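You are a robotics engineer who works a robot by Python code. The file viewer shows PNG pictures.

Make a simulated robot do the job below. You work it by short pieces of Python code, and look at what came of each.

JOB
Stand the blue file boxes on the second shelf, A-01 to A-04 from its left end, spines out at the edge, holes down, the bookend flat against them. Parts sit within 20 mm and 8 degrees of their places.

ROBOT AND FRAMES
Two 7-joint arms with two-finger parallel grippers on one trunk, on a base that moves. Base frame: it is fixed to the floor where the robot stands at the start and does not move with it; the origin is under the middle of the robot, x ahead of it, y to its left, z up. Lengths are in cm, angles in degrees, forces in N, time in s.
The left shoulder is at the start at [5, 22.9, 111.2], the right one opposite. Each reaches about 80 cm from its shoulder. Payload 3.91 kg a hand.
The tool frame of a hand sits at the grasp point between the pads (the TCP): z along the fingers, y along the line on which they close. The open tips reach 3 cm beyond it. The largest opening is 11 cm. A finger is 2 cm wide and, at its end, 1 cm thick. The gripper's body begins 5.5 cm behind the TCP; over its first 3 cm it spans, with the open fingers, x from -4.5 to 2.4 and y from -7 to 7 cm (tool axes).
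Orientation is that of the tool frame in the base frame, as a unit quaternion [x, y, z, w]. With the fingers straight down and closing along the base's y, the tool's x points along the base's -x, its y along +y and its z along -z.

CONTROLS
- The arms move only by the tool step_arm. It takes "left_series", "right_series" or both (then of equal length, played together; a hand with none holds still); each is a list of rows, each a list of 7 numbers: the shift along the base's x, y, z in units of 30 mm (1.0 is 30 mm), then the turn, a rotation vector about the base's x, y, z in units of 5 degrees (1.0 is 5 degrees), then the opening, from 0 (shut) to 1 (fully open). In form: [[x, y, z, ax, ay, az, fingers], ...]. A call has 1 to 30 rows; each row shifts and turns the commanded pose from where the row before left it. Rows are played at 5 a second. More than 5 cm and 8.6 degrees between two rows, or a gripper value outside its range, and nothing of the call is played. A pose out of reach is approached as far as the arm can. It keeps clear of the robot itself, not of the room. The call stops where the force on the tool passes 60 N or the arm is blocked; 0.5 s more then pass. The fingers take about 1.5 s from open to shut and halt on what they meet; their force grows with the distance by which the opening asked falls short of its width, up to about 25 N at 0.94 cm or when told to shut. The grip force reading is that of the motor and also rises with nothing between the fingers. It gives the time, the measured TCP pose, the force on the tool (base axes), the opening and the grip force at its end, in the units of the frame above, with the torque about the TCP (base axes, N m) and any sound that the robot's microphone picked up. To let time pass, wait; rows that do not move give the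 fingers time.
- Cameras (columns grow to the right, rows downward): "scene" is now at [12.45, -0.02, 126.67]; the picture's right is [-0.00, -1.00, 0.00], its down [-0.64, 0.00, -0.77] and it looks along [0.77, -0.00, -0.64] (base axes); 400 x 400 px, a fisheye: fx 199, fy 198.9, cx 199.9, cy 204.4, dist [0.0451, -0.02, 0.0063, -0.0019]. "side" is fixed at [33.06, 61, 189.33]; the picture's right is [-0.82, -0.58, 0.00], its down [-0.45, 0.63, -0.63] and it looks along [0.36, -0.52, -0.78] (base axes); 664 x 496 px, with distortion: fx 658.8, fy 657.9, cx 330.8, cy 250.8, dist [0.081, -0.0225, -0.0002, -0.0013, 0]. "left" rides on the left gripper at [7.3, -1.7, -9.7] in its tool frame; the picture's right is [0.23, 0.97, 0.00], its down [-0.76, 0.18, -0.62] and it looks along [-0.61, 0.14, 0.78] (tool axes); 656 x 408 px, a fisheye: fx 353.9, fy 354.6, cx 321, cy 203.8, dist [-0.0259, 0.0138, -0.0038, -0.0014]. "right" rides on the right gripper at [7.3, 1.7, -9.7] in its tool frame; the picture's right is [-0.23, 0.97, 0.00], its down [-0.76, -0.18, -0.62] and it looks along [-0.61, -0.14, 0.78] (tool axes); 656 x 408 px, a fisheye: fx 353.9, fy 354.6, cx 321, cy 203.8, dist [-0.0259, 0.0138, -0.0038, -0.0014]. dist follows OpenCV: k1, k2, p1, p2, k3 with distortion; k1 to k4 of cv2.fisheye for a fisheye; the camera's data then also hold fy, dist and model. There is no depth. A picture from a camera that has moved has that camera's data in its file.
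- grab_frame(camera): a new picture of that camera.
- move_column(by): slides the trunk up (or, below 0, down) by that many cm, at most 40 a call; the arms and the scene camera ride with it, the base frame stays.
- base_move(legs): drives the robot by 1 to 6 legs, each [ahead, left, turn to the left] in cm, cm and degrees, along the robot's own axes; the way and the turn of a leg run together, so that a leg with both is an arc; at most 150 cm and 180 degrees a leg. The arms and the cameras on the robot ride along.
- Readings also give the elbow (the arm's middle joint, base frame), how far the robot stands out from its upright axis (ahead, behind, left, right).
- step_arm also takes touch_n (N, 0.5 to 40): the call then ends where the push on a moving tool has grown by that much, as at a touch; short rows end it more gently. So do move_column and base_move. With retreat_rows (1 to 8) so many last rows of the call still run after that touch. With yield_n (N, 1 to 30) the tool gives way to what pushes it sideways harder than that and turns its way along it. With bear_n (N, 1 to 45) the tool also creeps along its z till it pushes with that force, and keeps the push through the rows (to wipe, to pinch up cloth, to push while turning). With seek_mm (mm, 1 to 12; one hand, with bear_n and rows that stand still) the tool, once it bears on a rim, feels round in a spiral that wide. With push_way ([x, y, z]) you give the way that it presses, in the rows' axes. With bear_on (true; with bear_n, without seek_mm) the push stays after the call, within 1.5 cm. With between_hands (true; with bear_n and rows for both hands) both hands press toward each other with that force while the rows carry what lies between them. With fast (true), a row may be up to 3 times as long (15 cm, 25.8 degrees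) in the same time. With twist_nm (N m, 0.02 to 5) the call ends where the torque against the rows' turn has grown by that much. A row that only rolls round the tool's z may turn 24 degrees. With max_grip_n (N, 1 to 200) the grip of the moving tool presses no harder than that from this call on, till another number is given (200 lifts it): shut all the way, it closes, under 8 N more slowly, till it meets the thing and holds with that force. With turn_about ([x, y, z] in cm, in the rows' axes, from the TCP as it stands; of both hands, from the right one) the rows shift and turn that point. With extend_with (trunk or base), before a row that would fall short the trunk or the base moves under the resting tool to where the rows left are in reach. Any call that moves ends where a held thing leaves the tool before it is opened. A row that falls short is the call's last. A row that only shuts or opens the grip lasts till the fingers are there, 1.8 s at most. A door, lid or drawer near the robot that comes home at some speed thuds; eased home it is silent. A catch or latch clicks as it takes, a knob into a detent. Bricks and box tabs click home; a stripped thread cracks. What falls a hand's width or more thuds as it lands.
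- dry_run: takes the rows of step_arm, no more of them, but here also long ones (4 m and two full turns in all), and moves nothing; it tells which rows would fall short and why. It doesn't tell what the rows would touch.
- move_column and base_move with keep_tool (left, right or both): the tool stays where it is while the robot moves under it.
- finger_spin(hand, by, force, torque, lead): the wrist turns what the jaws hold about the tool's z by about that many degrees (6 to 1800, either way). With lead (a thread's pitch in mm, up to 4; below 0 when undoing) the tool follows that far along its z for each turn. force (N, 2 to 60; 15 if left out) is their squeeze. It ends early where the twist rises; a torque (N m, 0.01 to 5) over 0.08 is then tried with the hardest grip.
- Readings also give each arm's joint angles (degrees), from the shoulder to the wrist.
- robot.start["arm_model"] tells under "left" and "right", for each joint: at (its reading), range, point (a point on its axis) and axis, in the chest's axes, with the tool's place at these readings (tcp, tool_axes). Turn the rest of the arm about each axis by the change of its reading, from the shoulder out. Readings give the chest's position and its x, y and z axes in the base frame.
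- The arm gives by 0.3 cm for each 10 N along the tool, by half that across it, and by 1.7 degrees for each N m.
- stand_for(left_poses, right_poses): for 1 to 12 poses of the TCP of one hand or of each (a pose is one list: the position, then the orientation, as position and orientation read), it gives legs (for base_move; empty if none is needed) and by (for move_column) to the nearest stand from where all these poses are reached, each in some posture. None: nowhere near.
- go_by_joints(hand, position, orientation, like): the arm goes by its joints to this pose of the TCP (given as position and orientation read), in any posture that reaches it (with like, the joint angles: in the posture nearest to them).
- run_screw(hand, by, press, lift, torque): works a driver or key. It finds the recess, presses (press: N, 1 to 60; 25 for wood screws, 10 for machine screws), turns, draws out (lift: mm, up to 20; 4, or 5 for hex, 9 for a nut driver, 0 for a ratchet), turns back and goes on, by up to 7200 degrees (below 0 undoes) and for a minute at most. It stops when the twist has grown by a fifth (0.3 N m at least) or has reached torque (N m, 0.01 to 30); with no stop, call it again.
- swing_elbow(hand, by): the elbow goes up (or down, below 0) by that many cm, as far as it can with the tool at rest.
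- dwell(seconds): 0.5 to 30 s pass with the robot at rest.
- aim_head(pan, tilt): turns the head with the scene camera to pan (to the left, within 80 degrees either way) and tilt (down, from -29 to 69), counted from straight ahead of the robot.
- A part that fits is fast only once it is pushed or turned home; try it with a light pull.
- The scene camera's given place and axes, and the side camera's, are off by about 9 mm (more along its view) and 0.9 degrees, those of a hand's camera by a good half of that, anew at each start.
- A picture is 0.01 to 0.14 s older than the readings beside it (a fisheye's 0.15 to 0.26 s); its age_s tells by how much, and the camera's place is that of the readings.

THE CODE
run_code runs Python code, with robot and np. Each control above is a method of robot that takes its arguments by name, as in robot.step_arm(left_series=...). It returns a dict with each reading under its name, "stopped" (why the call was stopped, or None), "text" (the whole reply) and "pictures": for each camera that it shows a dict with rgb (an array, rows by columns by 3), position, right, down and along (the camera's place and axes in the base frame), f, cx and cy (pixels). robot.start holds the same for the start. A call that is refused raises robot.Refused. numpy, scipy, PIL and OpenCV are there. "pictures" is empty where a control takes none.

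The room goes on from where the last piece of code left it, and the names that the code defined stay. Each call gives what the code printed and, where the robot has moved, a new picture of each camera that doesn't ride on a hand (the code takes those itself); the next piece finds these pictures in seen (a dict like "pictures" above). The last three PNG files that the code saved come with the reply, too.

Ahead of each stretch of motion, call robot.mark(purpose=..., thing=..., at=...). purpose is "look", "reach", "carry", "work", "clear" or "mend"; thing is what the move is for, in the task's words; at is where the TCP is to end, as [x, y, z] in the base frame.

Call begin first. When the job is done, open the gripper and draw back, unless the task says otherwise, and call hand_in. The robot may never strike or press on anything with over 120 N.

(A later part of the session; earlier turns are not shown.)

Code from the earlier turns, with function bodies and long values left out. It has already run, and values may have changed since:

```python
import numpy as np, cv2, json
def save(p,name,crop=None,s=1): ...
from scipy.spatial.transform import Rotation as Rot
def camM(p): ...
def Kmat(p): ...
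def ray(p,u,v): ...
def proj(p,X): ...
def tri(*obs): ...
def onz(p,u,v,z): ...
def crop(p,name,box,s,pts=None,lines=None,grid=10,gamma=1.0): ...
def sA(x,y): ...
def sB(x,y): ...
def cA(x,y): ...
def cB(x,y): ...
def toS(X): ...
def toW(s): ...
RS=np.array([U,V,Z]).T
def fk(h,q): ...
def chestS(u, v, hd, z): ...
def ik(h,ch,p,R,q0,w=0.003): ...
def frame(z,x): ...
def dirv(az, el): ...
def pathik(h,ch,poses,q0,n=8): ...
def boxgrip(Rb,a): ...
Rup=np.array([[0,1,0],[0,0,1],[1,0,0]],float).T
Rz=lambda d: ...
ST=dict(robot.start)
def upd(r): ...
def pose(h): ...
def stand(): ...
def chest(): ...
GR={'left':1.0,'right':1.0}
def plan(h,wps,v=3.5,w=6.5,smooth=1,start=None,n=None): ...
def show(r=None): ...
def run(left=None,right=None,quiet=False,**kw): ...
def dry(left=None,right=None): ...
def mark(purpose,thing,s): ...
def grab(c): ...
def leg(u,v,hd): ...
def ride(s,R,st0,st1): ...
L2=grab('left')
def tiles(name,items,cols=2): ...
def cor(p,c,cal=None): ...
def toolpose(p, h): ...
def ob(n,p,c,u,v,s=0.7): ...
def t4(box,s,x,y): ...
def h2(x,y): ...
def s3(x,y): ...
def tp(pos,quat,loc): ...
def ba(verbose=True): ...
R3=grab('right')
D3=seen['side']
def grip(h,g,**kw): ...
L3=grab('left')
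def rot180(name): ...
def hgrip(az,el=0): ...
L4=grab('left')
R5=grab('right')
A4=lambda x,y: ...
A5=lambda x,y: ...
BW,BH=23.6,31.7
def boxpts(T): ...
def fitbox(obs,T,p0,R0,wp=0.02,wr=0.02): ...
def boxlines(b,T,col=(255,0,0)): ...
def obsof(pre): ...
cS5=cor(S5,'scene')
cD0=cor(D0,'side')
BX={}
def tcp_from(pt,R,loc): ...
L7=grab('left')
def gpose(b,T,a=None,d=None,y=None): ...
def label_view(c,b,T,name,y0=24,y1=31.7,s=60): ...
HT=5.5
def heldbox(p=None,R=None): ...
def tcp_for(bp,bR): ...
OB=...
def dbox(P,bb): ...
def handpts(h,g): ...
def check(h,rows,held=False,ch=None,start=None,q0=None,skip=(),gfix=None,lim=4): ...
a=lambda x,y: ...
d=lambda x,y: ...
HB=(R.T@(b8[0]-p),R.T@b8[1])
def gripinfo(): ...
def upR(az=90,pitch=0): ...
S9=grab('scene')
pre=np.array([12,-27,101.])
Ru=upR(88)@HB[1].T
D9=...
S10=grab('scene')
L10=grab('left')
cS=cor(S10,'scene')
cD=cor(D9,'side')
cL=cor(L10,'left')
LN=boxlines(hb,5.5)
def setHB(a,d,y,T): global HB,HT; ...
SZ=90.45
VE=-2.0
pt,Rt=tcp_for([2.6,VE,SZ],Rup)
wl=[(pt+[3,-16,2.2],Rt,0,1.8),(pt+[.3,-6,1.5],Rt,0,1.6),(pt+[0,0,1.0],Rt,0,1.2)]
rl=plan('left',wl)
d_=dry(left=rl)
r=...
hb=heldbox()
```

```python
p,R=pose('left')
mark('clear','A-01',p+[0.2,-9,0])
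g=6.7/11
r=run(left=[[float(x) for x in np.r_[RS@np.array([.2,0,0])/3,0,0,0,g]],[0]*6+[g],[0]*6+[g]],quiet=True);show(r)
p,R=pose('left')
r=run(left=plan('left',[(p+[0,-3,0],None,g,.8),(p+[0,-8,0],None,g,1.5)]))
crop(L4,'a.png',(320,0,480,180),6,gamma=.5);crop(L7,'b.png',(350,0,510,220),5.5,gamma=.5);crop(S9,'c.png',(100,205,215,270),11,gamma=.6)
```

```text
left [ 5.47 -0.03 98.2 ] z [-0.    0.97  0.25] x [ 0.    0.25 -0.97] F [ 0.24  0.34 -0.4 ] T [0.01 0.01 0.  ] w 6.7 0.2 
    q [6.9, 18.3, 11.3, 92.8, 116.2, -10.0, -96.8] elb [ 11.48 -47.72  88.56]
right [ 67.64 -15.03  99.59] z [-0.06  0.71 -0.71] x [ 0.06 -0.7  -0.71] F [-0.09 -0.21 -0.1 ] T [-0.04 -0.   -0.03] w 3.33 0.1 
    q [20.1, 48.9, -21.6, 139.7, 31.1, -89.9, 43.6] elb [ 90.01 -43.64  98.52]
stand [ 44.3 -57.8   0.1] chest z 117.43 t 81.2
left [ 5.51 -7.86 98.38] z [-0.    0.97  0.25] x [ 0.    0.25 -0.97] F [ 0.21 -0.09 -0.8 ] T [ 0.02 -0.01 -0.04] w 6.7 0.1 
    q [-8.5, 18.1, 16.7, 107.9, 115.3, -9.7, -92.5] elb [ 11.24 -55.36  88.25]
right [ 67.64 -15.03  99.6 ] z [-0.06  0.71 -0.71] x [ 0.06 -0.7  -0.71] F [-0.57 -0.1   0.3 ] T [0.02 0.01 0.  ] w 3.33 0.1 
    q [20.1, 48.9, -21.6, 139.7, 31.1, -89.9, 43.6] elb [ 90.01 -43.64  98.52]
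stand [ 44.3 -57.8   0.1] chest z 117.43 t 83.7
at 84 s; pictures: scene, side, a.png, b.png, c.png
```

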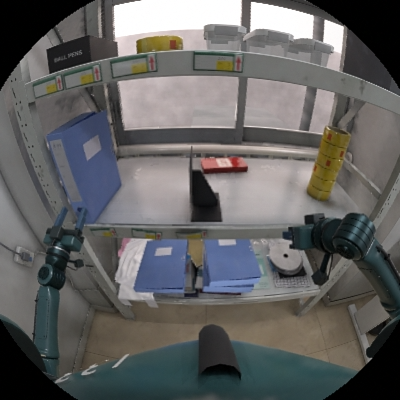

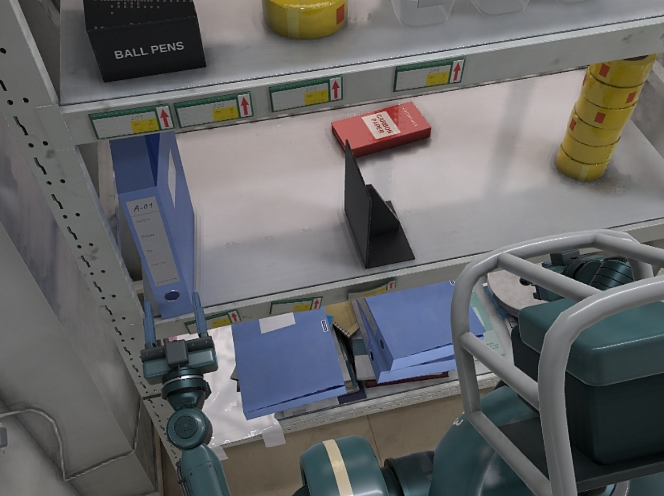

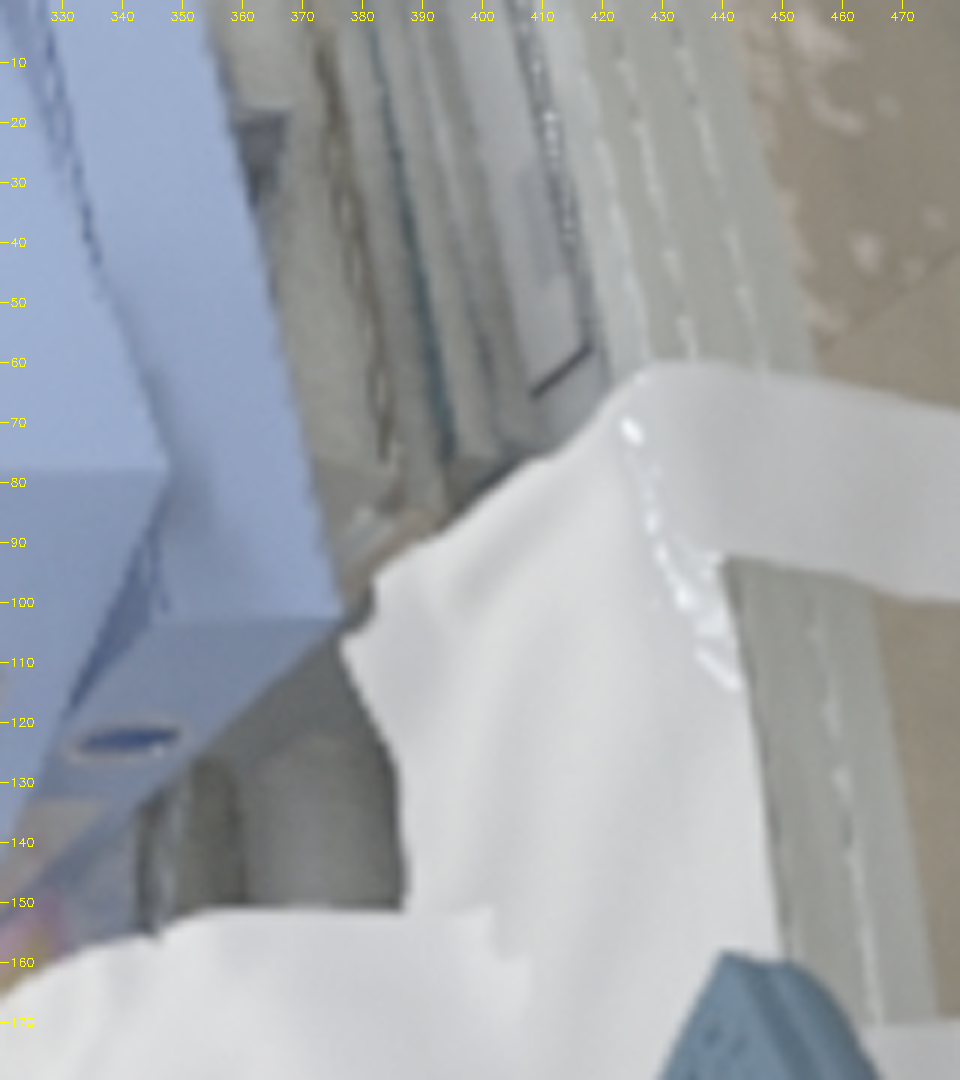

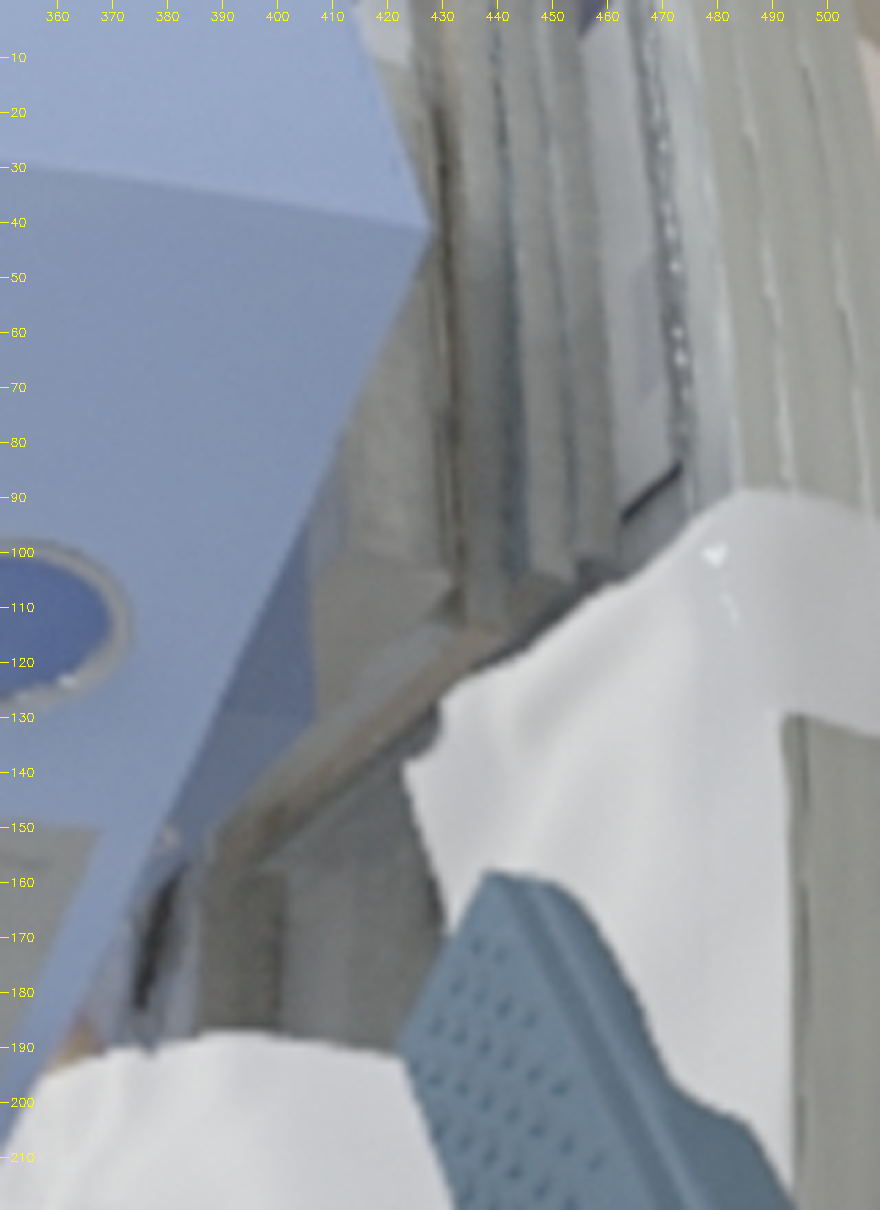

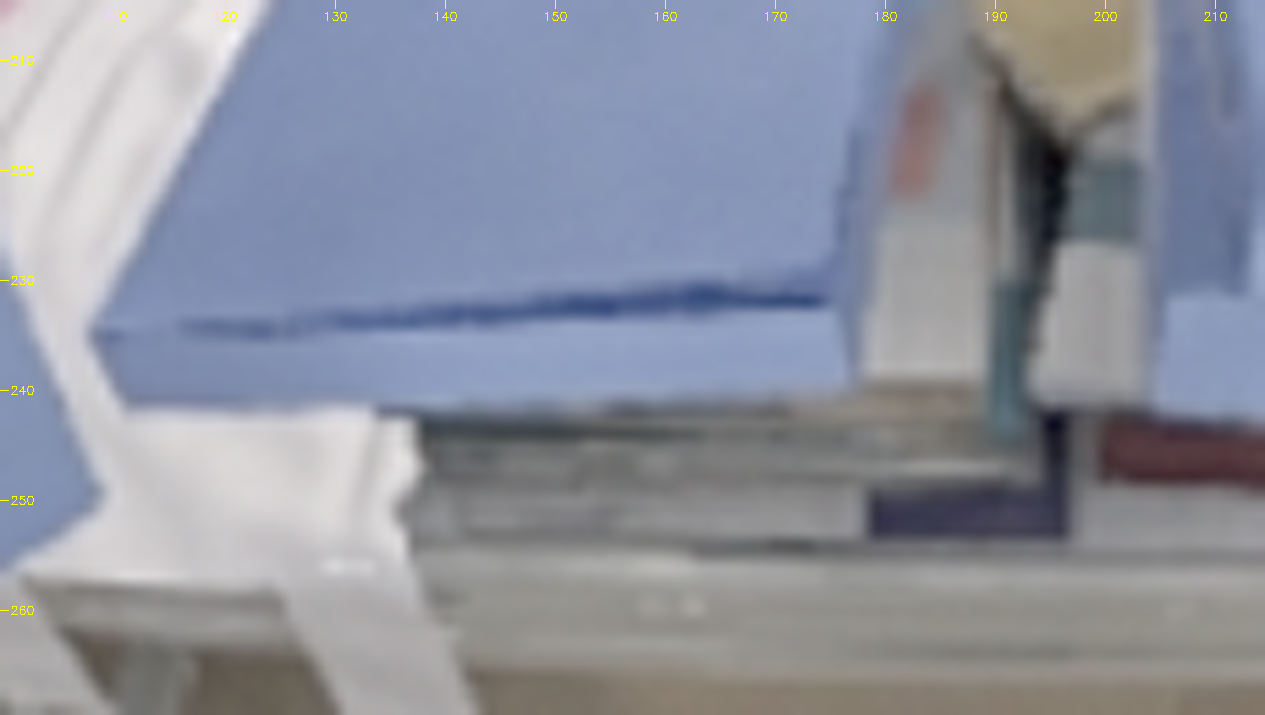

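```python
c4=cor(L4,'left');c7=cor(L7,'left');c9=cor(S9,'scene');cD=cor(seen['side'],'side');c3=cor(L3,'left');c2=cor(L2,'left')
A=lambda x,y:t4((320,0),6,x,y);B=lambda x,y:t4((350,0),5.5,x,y);C=lambda x,y:t4((100,205),11,x,y)
print('top book FL bot',tri((c4,*A(385,470)),(c7,*B(447,580))))
print('teal FL',tri((c4,*A(450,455)),(c7,*B(522,575))))
print('bottom',tri((c4,*A(590,347)),(c7,*B(682,465))))
print('top book FR top',tri((c9,*C(985,380)),(cD0,*cB(722,540)[1:]),(c3,*h2(412,342))))
for v in (0,1,2,3):
    for nm,c,q in [('L4',c4,A(300,440)),('L7',c7,B(345,545)),('L4b',c4,A(235,115)),('L4c',c4,A(285,110))]:
        d=ray(c,*q);print(v,nm,c['position']+d*(v-c['position'][1])/d[1],end='  ')
    print()
lb=BX['Llow']
for y in (0,5,10,20,30): print(y,[ (lb[0]+lb[1]@[x,y,0]).round(1) for x in (0,6,12,18,23)])
crop(cor(R5,'right'),'a.png',(500,0,656,170),6,gamma=.55,lines=boxlines(lb,3.4))
crop(cD,'b.png',(220,290,380,430),7,gamma=.7)
```

```text
top book FL bot (array([20.01,  2.19, 41.57]), array([0.05, 0.05]))
teal FL (array([20.56,  1.96, 39.96]), array([0.02, 0.02]))
bottom (array([21.96, -1.46, 38.21]), array([0.07, 0.07]))
top book FR top (array([39.7 ,  2.94, 42.02]), array([0.12, 0.16, 0.22]))
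0 L4 [18.89  0.   44.95]  0 L7 [18.8   0.   44.75]  0 L4b [27.21  0.   45.51]  0 L4c [27.72  0.   44.23]  
1 L4 [19.54  1.   44.35]  1 L7 [19.43  1.   44.33]  1 L4b [28.12  1.   44.93]  1 L4c [28.64  1.   43.61]  
2 L4 [20.18  2.   43.76]  2 L7 [20.06  2.   43.91]  2 L4b [29.02  2.   44.35]  2 L4c [29.56  2.   43.  ]  
3 L4 [20.83  3.   43.16]  3 L7 [20.69  3.   43.48]  3 L4b [29.92  3.   43.77]  3 L4c [30.48  3.   42.38]  
0 [array([13.2, -3.6, 46.7]), array([19.1, -3.7, 47.4]), array([25.1, -3.8, 48. ]), array([31. , -3.9, 48.7]), array([36. , -3.9, 49.2])]
5 [array([13.3,  1.4, 46.4]), array([19.2,  1.3, 47.1]), array([25.2,  1.2, 47.7]), array([31.1,  1.1, 48.4]), array([36.1,  1.1, 48.9])]
10 [array([13.4,  6.4, 46.1]), array([19.3,  6.3, 46.8]), array([25.3,  6.2, 47.4]), array([31.2,  6.1, 48.1]), array([36.2,  6. , 48.6])]
20 [array([13.6, 16.3, 45.5]), array([19.5, 16.3, 46.2]), array([25.5, 16.2, 46.8]), array([31.4, 16.1, 47.5]), array([36.4, 16. , 48.1])]
30 [array([13.7, 26.3, 45. ]), array([19.7, 26.2, 45.6]), array([25.7, 26.2, 46.3]), array([31.6, 26.1, 46.9]), array([36.6, 26. , 47.5])]
at 84 s; pictures: a.png, b.png
```

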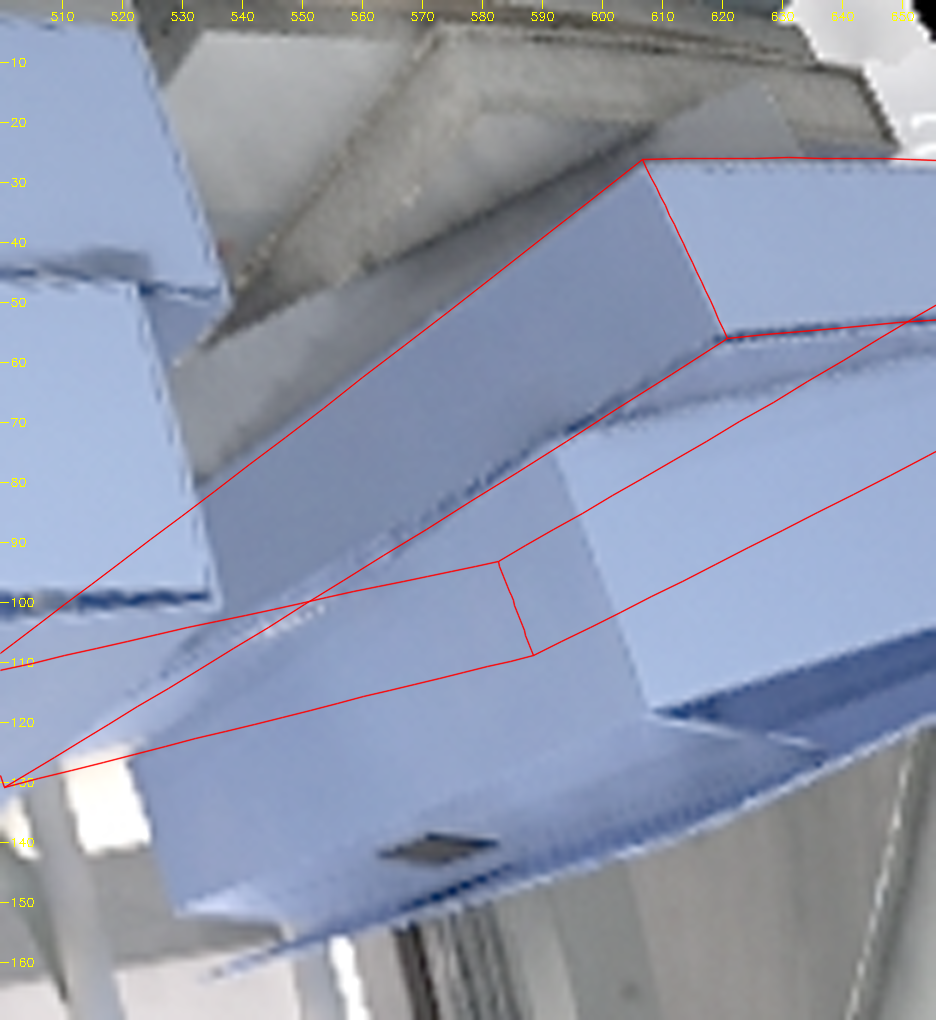

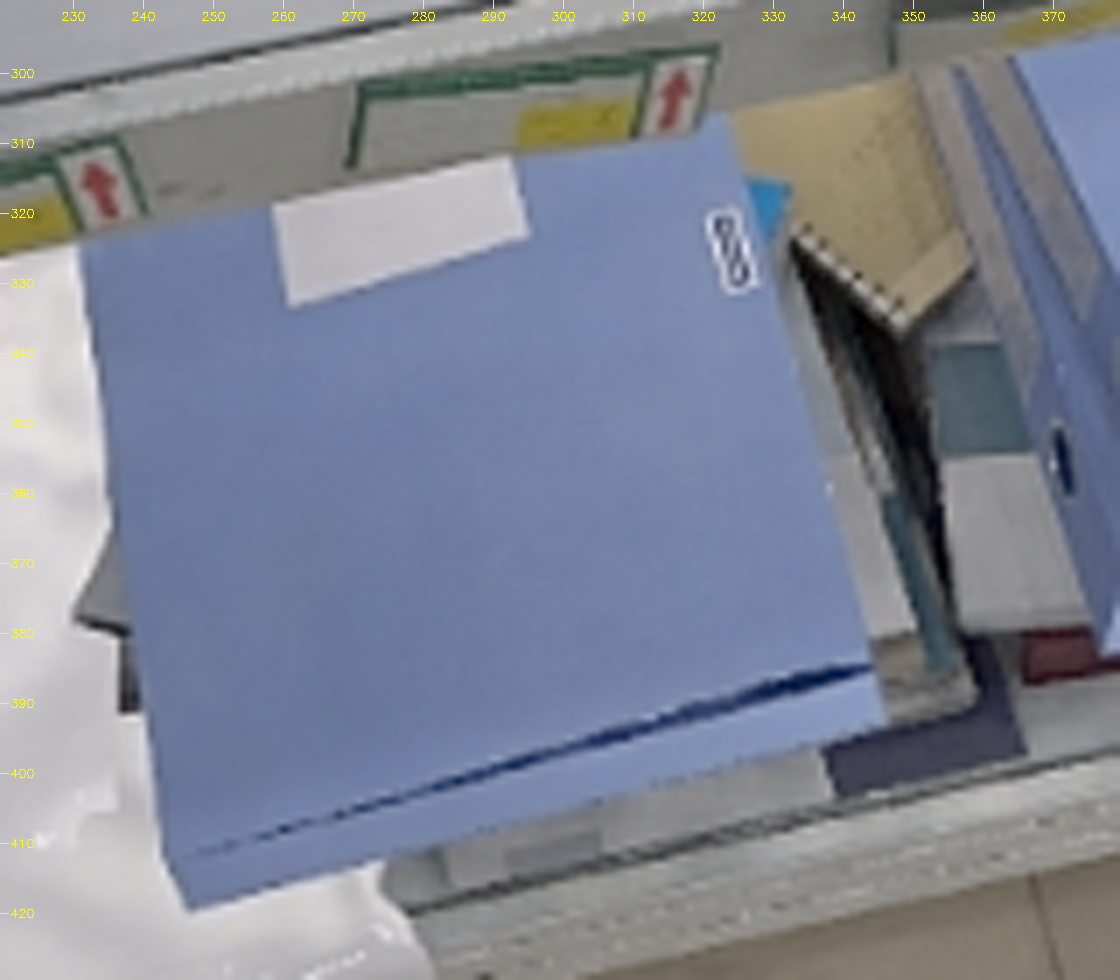

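```python
print('bag a',tri((c4,*A(340,645)),(c7,*B(403,762))))
print('bag b',tri((c4,*A(640,365)),(c7,*B(735,492))))
print('bag c',tri((c4,*A(722,555)),(c7,*B(782,713))))
print('bag corner',tri((cor(L2,'left'),*h2(602,404)),(cD0,*h2(370,831)),(c4,*h2(800,462))))
print('bag d',tri((c4,*h2(803,304)),(cD0,*h2(470,818))))
print('upright',[tri((c4,*h2(759,531)),(cS5,*s3(186,688)))])
# upright inner/front edge from L4 silhouettes
for q in [(450,482),(700,472)]:
    d=ray(c4,*h2(*q));print([ (c4['position']+d*(v-c4['position'][1])/d[1]).round(1) for v in (-3,2)])
OB['A1']=([2.4,-2.1,90],[11,22,122.3]);OB['pileL']=([20,2,38],[41,29,47]);OB['bag']=([0,-3.5,38],[21,8,40.5])
chl=chestS(44.3,-57.8,0.1,80.0)
pg,Rg=gpose(lb,3.4,36,.9,4.5);print(pg)
preg=pg+lb[1]@np.array([-1.5,-10,0])
dz=117.4-80
p,R=pose('left')
wl=[(preg+[0,-3,dz+1],Rg,.65)]
rl=plan('left',wl,v=2.5,w=7);d_=dry(left=rl);q,e=check('left',rl)
st=(e[0]-[0,0,dz],e[1]);GR0=GR['left']
r2=plan('left',[(preg,Rg,.65),(pg,Rg,.6)],v=1.2,start=st);check('left',r2,ch=chl,start=st,q0=q)
cam=lambda:None
cc=cor(D3,'side');pR3=pose
crop(cc,'a.png',(280,145,320,180),20,pts=[cor(R3,'right')['position']],grid=5)
```

```text
bag a (array([18.7 ,  8.28, 39.53]), array([0.12, 0.12]))
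bag b (array([21.61, -1.74, 37.13]), array([0.05, 0.05]))
bag c (array([15.62, -4.18, 38.1 ]), array([0.02, 0.02]))
bag corner (array([-0.02,  4.82, 39.2 ]), array([0.97, 1.3 , 0.68]))
bag d (array([10.51,  3.53, 39.28]), array([0.14, 0.14]))
upright [(array([-3.96, -5.94, 51.64]), array([2.27, 2.27]))]
[array([-0.6, -3. , 61.8]), array([-0.3,  2. , 61.4])]
[array([-0.4, -3. , 50.5]), array([-0.1,  2. , 48.1])]
[13.96  0.95 48.23]
19 rows: every row is in reach
ik err 0.01 q [ -2.  45.  -8.  78. 149. -60. -13.] elb [ -0. -51.  95.] wr [ -3. -23.  86.] {('hand', 'upL'): (np.float64(2.2), 0), ('hand', 'beam2'): (np.float64(2.3), 8), ('hand', 'A1'): (np.float64(2.6), 0)}
ik err 0.01 q [ 31.  29. -12.  40. 132. -72. -13.] elb [  7. -37.  58.] wr [ -2. -10.  47.] {('hand', 'upL'): (np.float64(1.7), 10), ('hand', 'shelf1'): (np.float64(3.2), 13), ('hand', 'pileL'): (np.float64(2.6), 13), ('hand', 'bag'): (np.float64(0.7), 13), ('fore', 'upL'): (np.float64(1.9), 13)}
at 84 s; pictures: scene, side, a.png
```

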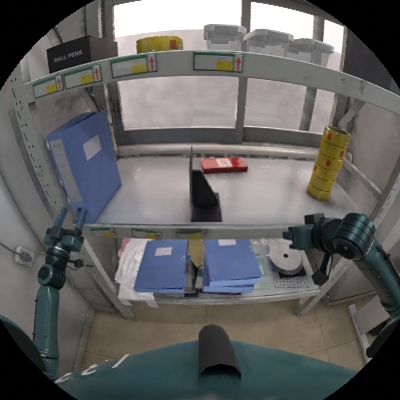

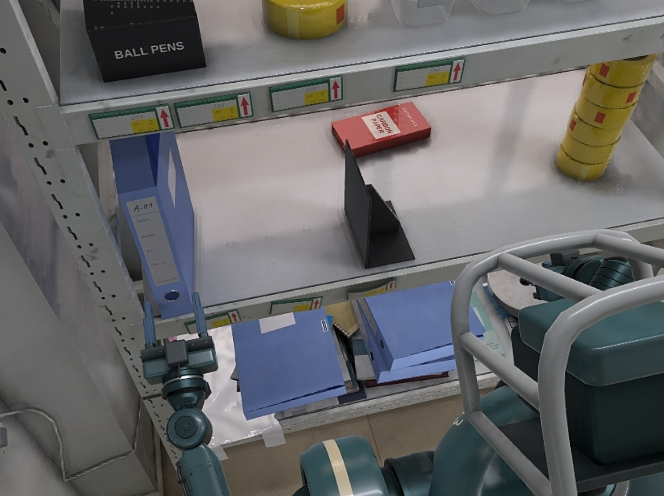

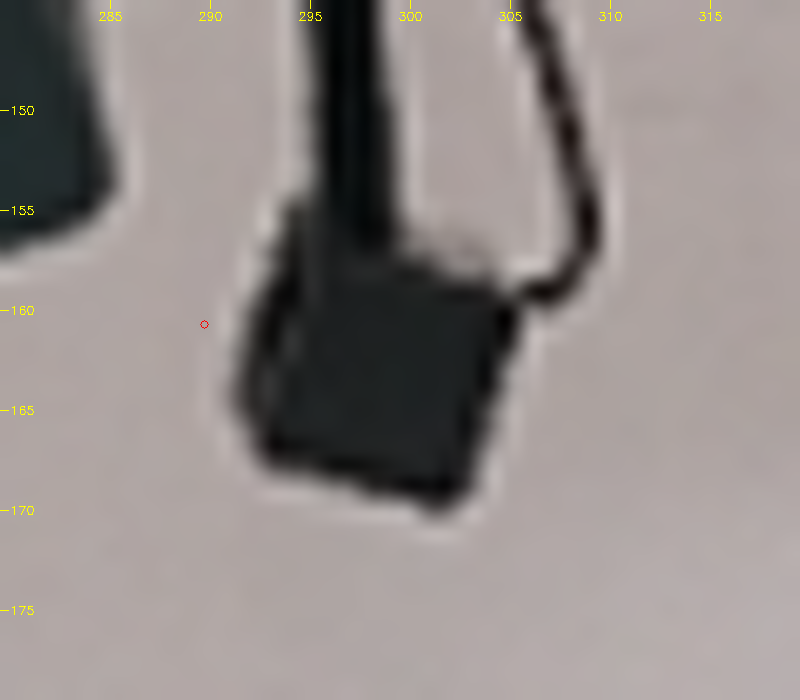

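```python
OB['bag']=([0,-3.5,38],[21,8,39.7])
pg,Rg=gpose(lb,3.4,37,1.2,4.6)
preg=pg+lb[1]@np.array([-1.2,-12,0])
dz=ST['chest position'][2]-79.5
p,R=pose('left')
wl=[(p+[1.5,-4,-1],Rot.from_rotvec(Rot.from_matrix(Rg@R.T).as_rotvec()*.15).as_matrix()@R,None,1.8),(preg+[0,0,dz],Rg,.65)]
rl=plan('left',wl,v=2.5,w=7.5);d_=dry(left=rl);q,e=check('left',rl)
mark('reach','blue file box',preg)
r=run(left=rl,quiet=True)
if not r['stopped']:
    r=upd(robot.move_column(by=-dz));show(r)
L11=grab('left');S11=grab('scene');LN=boxlines(lb,3.4)
crop(cor(L11,'left'),'a.png',(0,0,656,408),2,lines=LN,grid=50);crop(cor(S11,'scene'),'b.png',(40,150,220,290),7,lines=LN)
```

```text
18 rows: every row is in reach
ik err 0.01 q [  0.  44. -10.  77. 149. -58. -13.] elb [  0. -51.  95.] wr [ -2. -22.  86.] {('hand', 'upL'): (np.float64(2.5), 0), ('hand', 'beam2'): (np.float64(3.9), 8), ('hand', 'A1'): (np.float64(3.0), 0)}
left [ 12.91 -11.07  48.94] z [0.8  0.59 0.05] x [ 0.59 -0.8   0.11] F [0.33 0.68 0.6 ] T [ 0.03 -0.02  0.02] w 7.09 0.1 
    q [-0.2, 39.5, -3.4, 77.1, 141.0, -61.1, -9.4] elb [  1.54 -51.21  55.64]
right [ 67.58 -14.95  61.84] z [-0.06  0.71 -0.71] x [ 0.06 -0.7  -0.71] F [ 0.07 -1.    0.2 ] T [0.02 0.03 0.  ] w 3.33 0.1 
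    q [20.4, 48.9, -21.7, 139.8, 31.3, -90.0, 43.6] elb [ 90.35 -43.67  60.71]
stand [ 44.3 -57.8   0.1] chest z 79.6 t 92.8
at 93 s; pictures: scene, side, a.png, b.png
```

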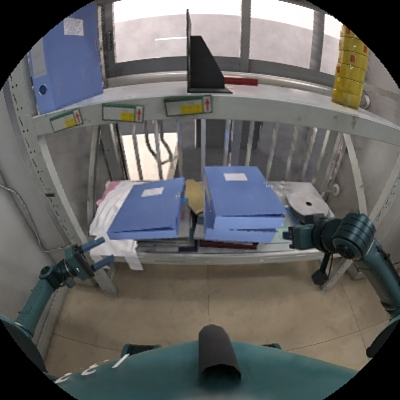

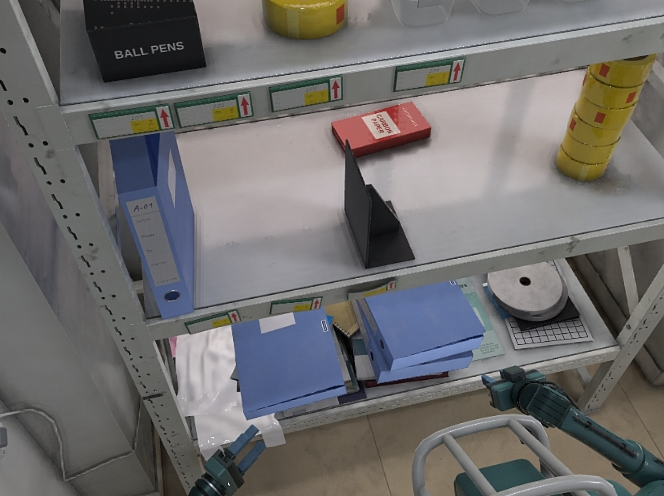

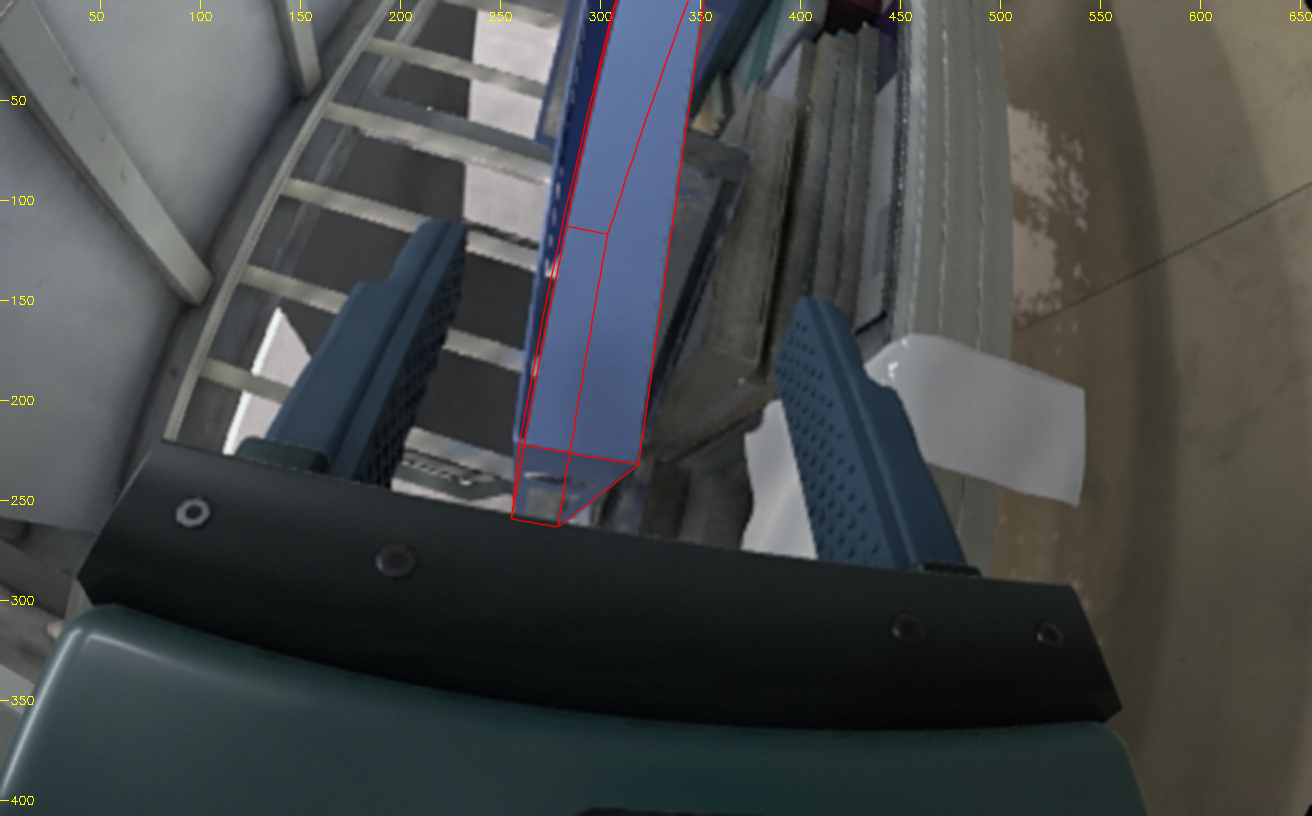

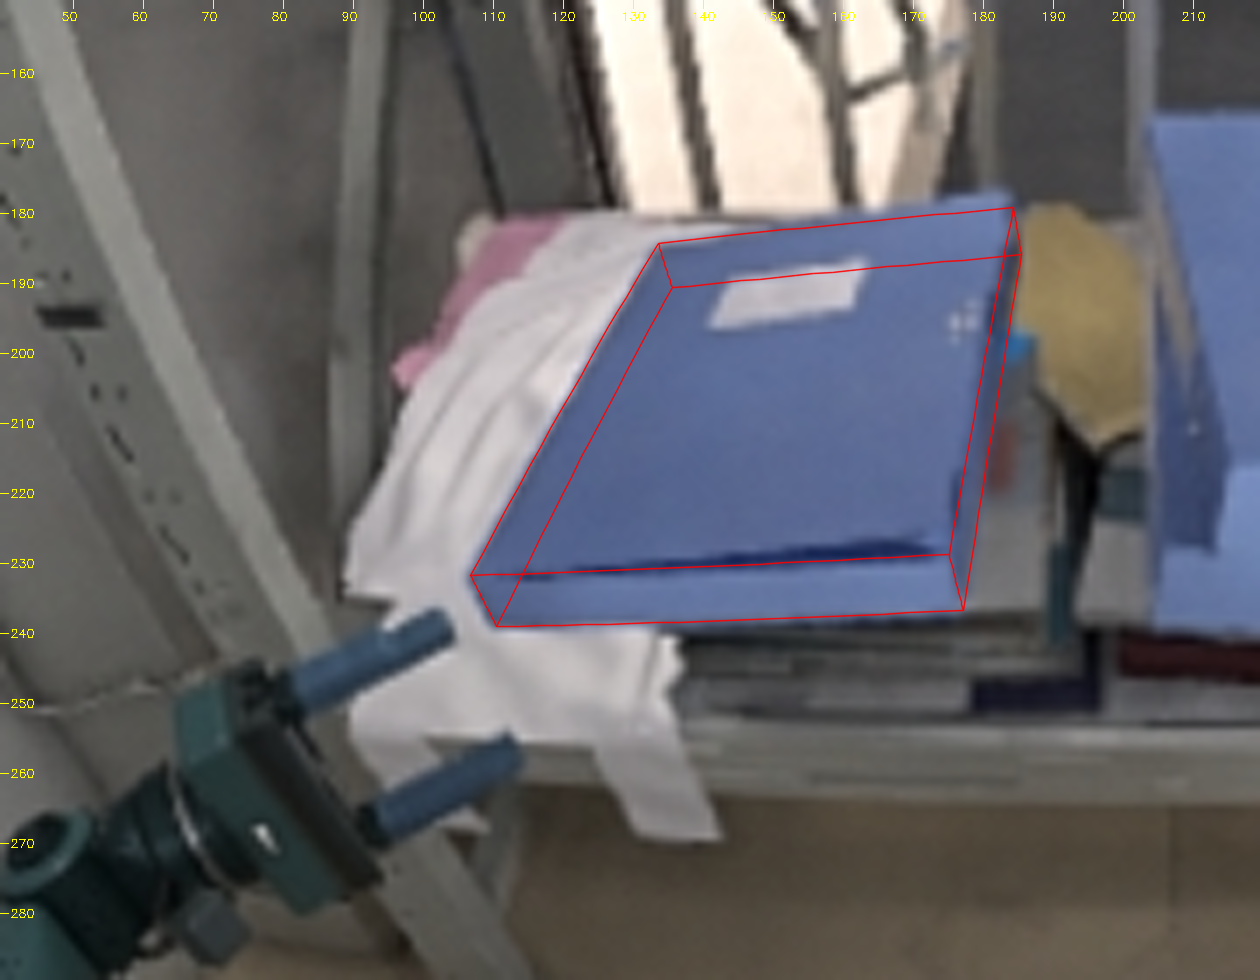

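```python
pg,Rg=gpose(lb,3.5,37,1.2,4.6)
rl=plan('left',[(pg+lb[1]@np.array([-.3,-4,0]),Rg,.62,1.3),(pg,Rg,.55,.8)]);d_=dry(left=rl);check('left',rl)
mark('reach','blue file box',pg)
r=run(left=rl,touch_n=4)
if not r['stopped']:
    r=grip('left',0)
L11=grab('left');S11=grab('scene')
crop(cor(L11,'left'),'a.png',(0,0,656,408),2,lines=LN,grid=50);crop(cor(S11,'scene'),'b.png',(40,150,220,290),7,lines=LN)
```

```text
14 rows: every row is in reach
ik err 0.00 q [ 30.  28.  -9.  43. 128. -70. -11.] elb [  7. -37.  57.] wr [ -1. -10.  47.] {('hand', 'upL'): (np.float64(2.2), 10), ('hand', 'shelf1'): (np.float64(3.3), 13), ('hand', 'pileL'): (np.float64(2.3), 13), ('hand', 'bag'): (np.float64(1.6), 13), ('fore', 'upL'): (np.float64(2.1), 13)}
left [14.22  0.86 48.2 ] z [0.81 0.59 0.06] x [ 0.58 -0.81  0.11] F [0.39 0.47 0.1 ] T [-0.04 -0.05  0.01] w 6.17 0.0 
    q [30.5, 29.1, -12.8, 42.6, 132.8, -69.8, -12.3] elb [  6.9  -37.31  56.91]
right [ 67.62 -15.03  61.78] z [-0.06  0.71 -0.71] x [ 0.06 -0.7  -0.71] F [ 0.11 -0.43  0.6 ] T [ 0.01 -0.02  0.  ] w 3.33 0.1 
    q [20.3, 48.9, -21.7, 139.7, 31.2, -89.9, 43.6] elb [ 90.1  -43.34  60.58]
stand [ 44.3 -57.8   0.1] chest z 79.6 t 98.2
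left [14.25  1.03 48.35] z [0.8  0.59 0.06] x [ 0.58 -0.81  0.11] F [-0.13  2.14  2.7 ] T [-0.06  0.02 -0.01] w 3.49 25.2 
    q [30.6, 29.1, -12.7, 42.5, 132.8, -69.8, -12.3] elb [  6.9  -37.31  56.91]
right [ 67.63 -15.03  61.79] z [-0.06  0.71 -0.71] x [ 0.06 -0.7  -0.71] F [0.24 0.34 0.1 ] T [-0.04 -0.   -0.01] w 3.33 0.1 
    q [20.3, 48.9, -21.7, 139.7, 31.2, -89.9, 43.6] elb [ 90.1  -43.34  60.58]
stand [ 44.3 -57.8   0.1] chest z 79.61 t 99.0
heard thud
at 99 s; pictures: scene, side, a.png, b.png
```

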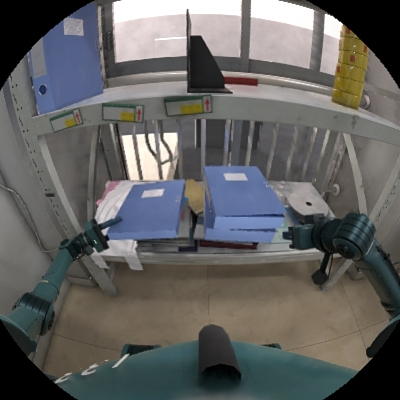

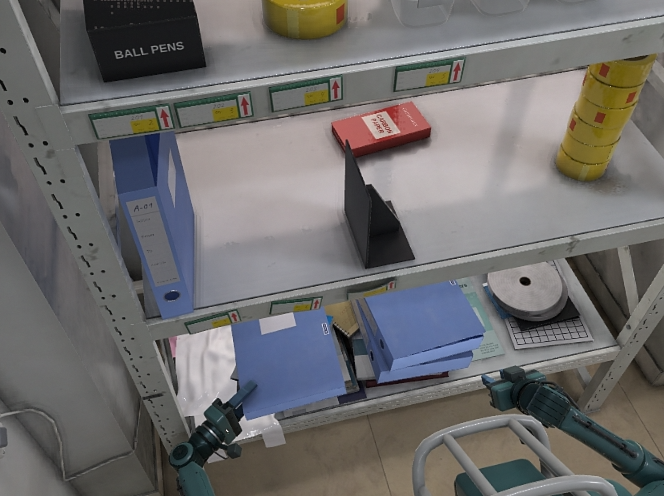

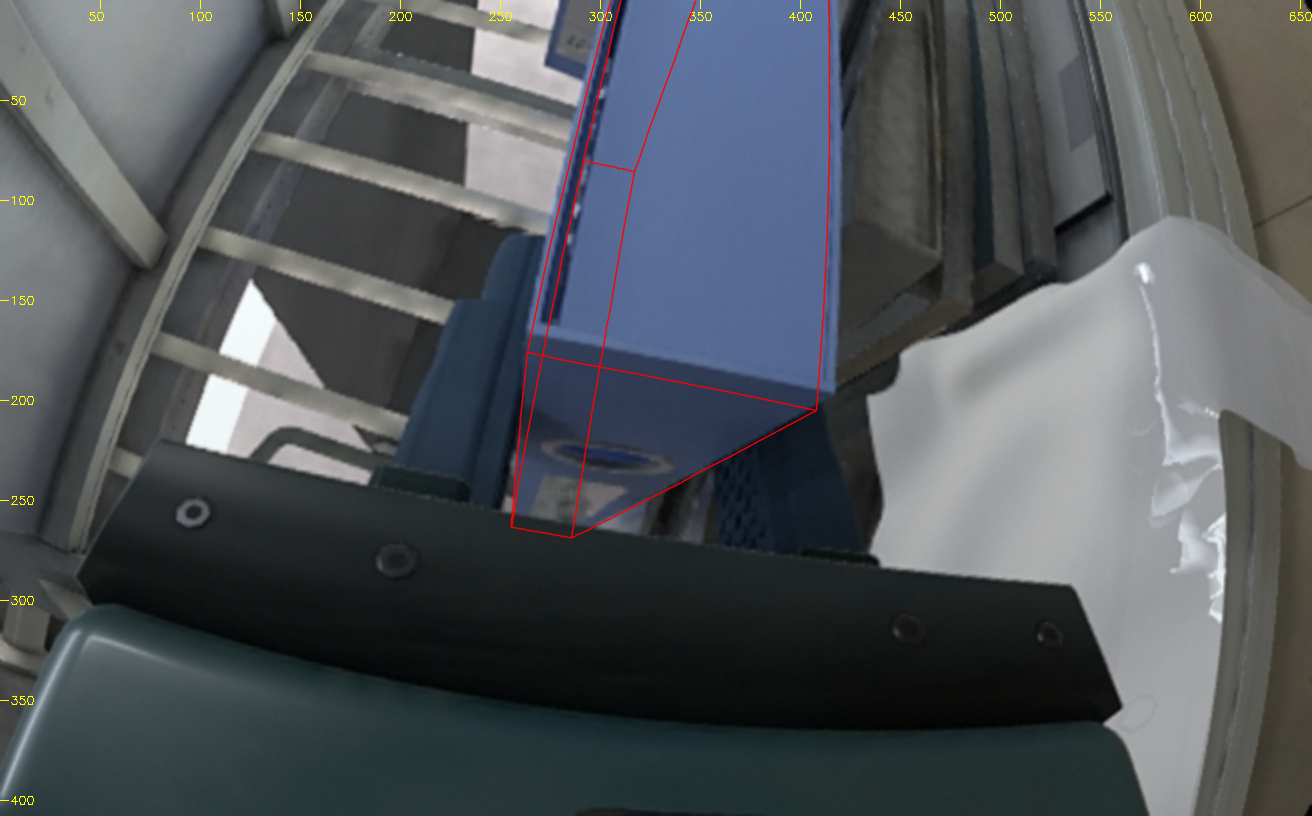

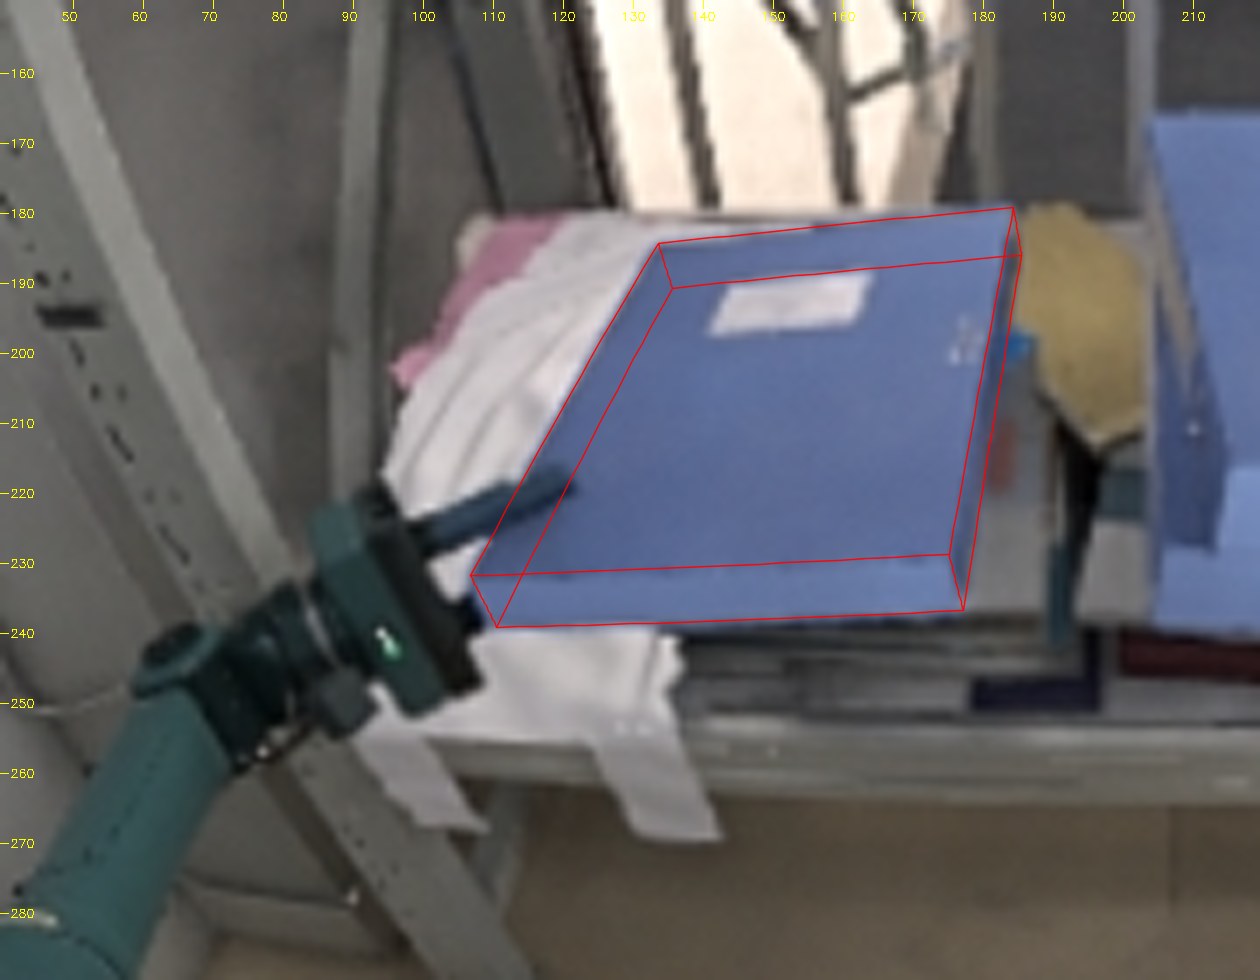

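```python
setHB(37,1.1,4.6,3.5)
def bodyzone():
    u,v,h=stand();OB['body']=([u-20,v-30,0],[u+20,v+23,200])
bodyzone()
def trace(rl,pts=((0,0,0),(1,0,0),(1,1,0),(0,1,0)),start=None,step=2):
    pp,RR=start or pose('left');u,v,h=stand();m=99
    for i,rw in enumerate(rl):
        pp=pp+np.array(rw[:3])*3@RS;RR=Rot.from_rotvec(np.radians(np.array(rw[3:6])*5@RS)).as_matrix()@RR;bb=heldbox(pp,RR)
        G=np.array([[x,y,z] for x in np.linspace(0,BW,9) for y in np.linspace(0,BH,11) for z in (0,HT)])@bb[1].T+bb[0]
        m=min(m,np.hypot(G[:,0]-u,G[:,1]-v).min())
        if step and i%step==0: print(i,[ (bb[0]+bb[1]@(np.array(k)*[BW,BH,HT])).round(0) for k in pts])
    print('min radius',round(m,1))
def between(R0,R1,s): return Rot.from_rotvec(Rot.from_matrix(R1@R0.T).as_rotvec()*s).as_matrix()@R0
p,R=pose('left');Ru=upR(52)@HB[1].T
wl=[(p+[0.3,-1.5,3],None,0,1.0),(p+[0,-12,5.5],between(R,Ru,.06),0,2),([8,-27,56],between(R,Ru,.25),0),([3.5,-34,58],between(R,Ru,.6),0),([3,-29,61],Ru,0)]
rl=plan('left',wl,v=2.8,w=6.5);d_=dry(left=rl);q,e=check('left',rl,True,lim=6);trace(rl)
```

```text
30 rows: every row is in reach
ik err 0.01 q [-11.   2.  57.  99. 137. -90. -84.] elb [ 19. -58.  49.] wr [ -6. -41.  50.] {('hand', 'upL'): (np.float64(2.3), 0), ('hand', 'shelf1'): (np.float64(3.4), 0), ('hand', 'pileL'): (np.float64(2.4), 0), ('hand', 'bag'): (np.float64(1.7), 0), ('fore', 'upL'): (np.float64(2.2), 0), ('fore', 'cart'): (np.float64(4.9), 18), ('fore', 'bag'): (np.float64(5.3), 0), ('fore', 'body'): (np.float64(0.6), 29), ('upper', 'cart'): (np.float64(4.4), 18), ('upper', 'body'): (np.float64(-2.8), 29), ('box', 'upL'): (np.float64(1.9), 16), ('box', 'beam2'): (np.float64(4.1), 25), ('box', 'pileL'): (np.float64(-0.7), 0), ('box', 'body'): (np.float64(5.5), 17)}
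0 [array([13., -4., 47.]), array([37., -4., 50.]), array([37., 28., 48.]), array([14., 28., 45.])]
2 [array([13., -5., 48.]), array([37., -5., 51.]), array([37., 27., 50.]), array([14., 27., 47.])]
4 [array([14., -6., 50.]), array([37., -7., 52.]), array([37., 25., 51.]), array([14., 25., 49.])]
6 [array([ 13., -10.,  51.]), array([ 37., -10.,  53.]), array([37., 22., 53.]), array([13., 22., 50.])]
8 [array([ 13., -14.,  51.]), array([ 37., -13.,  53.]), array([36., 18., 54.]), array([13., 18., 52.])]
10 [array([ 12., -18.,  52.]), array([ 36., -17.,  53.]), array([34., 15., 56.]), array([11., 14., 55.])]
12 [array([ 11., -23.,  52.]), array([ 34., -21.,  52.]), array([31., 10., 58.]), array([ 8.,  8., 58.])]
14 [array([  9., -28.,  53.]), array([ 32., -24.,  52.]), array([28.,  6., 60.]), array([ 5.,  3., 61.])]
16 [array([  7., -31.,  53.]), array([ 30., -26.,  51.]), array([25.,  2., 63.]), array([ 2., -3., 65.])]
18 [array([  5., -33.,  53.]), array([ 28., -26.,  50.]), array([21., -0., 68.]), array([-1., -8., 70.])]
20 [array([  4., -35.,  53.]), array([ 25., -25.,  50.]), array([18., -3., 72.]), array([ -3., -13.,  76.])]
22 [array([  3., -35.,  54.]), array([ 22., -23.,  50.]), array([16., -6., 77.]), array([ -4., -18.,  80.])]
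24 [array([  2., -33.,  54.]), array([ 20., -18.,  52.]), array([15., -7., 81.]), array([ -3., -22.,  84.])]
26 [array([  2., -31.,  55.]), array([ 18., -14.,  54.]), array([15., -8., 85.]), array([ -1., -25.,  86.])]
28 [array([  1., -29.,  56.]), array([ 16., -11.,  56.]), array([ 15., -10.,  88.]), array([  1., -28.,  88.])]
min radius 33.2
at 99 s; pictures: scene, side
```

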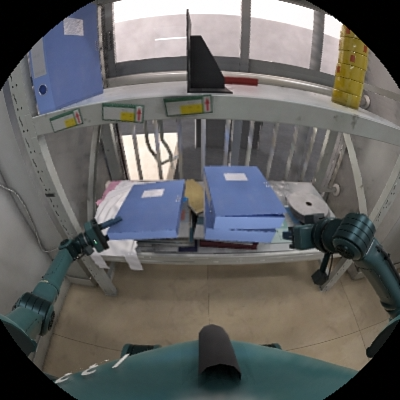

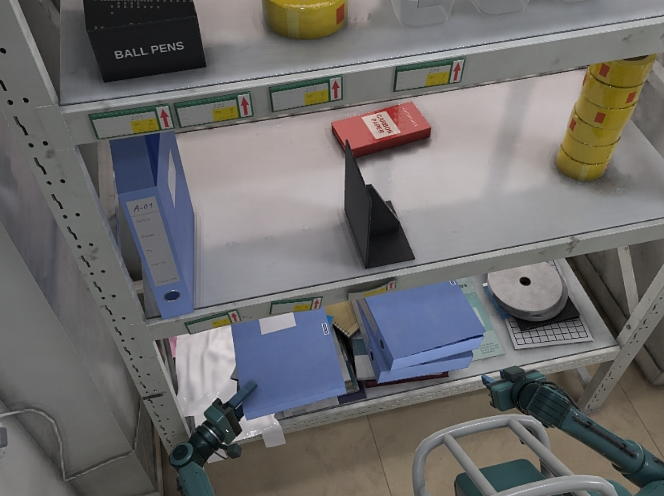

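```python
wl=[(p+[0.3,-1.5,3],None,0,1.0),(p+[0.5,-12,5.5],between(R,Ru,.05),0,2),([10.5,-27,56],between(R,Ru,.22),0),([5,-33,57.5],between(R,Ru,.58),0),([3,-28.5,61],Ru,0)]
rl=plan('left',wl,v=2.8,w=6.8);d_=dry(left=rl);q,e=check('left',rl,True,lim=5);trace(rl,step=0)
mark('carry','blue file box',[3,-28.5,61])
r=run(left=rl)
S12=grab('scene');L12=grab('left');LN=boxlines(heldbox(),3.5)
crop(cor(S12,'scene'),'a.png',(0,100,260,400),4,lines=LN,grid=20);crop(cor(L12,'left'),'b.png',(0,0,656,408),2,lines=LN,grid=50)
```

```text
29 rows: every row is in reach
ik err 0.01 q [-11.   3.  56.  98. 138. -89. -85.] elb [ 18. -58.  49.] wr [ -6. -40.  50.] {('hand', 'upL'): (np.float64(2.3), 0), ('hand', 'shelf1'): (np.float64(3.5), 0), ('hand', 'pileL'): (np.float64(2.4), 0), ('hand', 'bag'): (np.float64(1.8), 0), ('fore', 'upL'): (np.float64(2.2), 0), ('fore', 'cart'): (np.float64(4.3), 17), ('fore', 'body'): (np.float64(0.9), 28), ('upper', 'cart'): (np.float64(3.8), 17), ('upper', 'body'): (np.float64(-2.8), 28), ('box', 'upL'): (np.float64(3.3), 17), ('box', 'beam2'): (np.float64(3.2), 24), ('box', 'pileL'): (np.float64(-0.7), 0), ('box', 'body'): (np.float64(4.7), 16)}
min radius 31.8
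left [  3.09 -28.46  60.72] z [0.49 0.64 0.6 ] x [ 0.37  0.47 -0.8 ] F [-0.05  0.22 -1.7 ] T [-0.17  0.15  0.01] w 3.49 24.9 
    q [-19.9, 9.7, 46.6, 98.3, 147.8, -82.2, -94.4] elb [ 14.97 -61.91  50.72]
right [ 67.62 -15.03  61.78] z [-0.06  0.71 -0.71] x [ 0.06 -0.7  -0.71] F [ 0.2   0.84 -0.3 ] T [-0.01  0.02 -0.05] w 3.33 0.0 
    q [20.3, 48.9, -21.7, 139.7, 31.2, -89.9, 43.6] elb [ 90.1  -43.34  60.58]
stand [ 44.3 -57.8   0.1] chest z 79.6 t 105.3
at 105 s; pictures: scene, side, a.png, b.png
```

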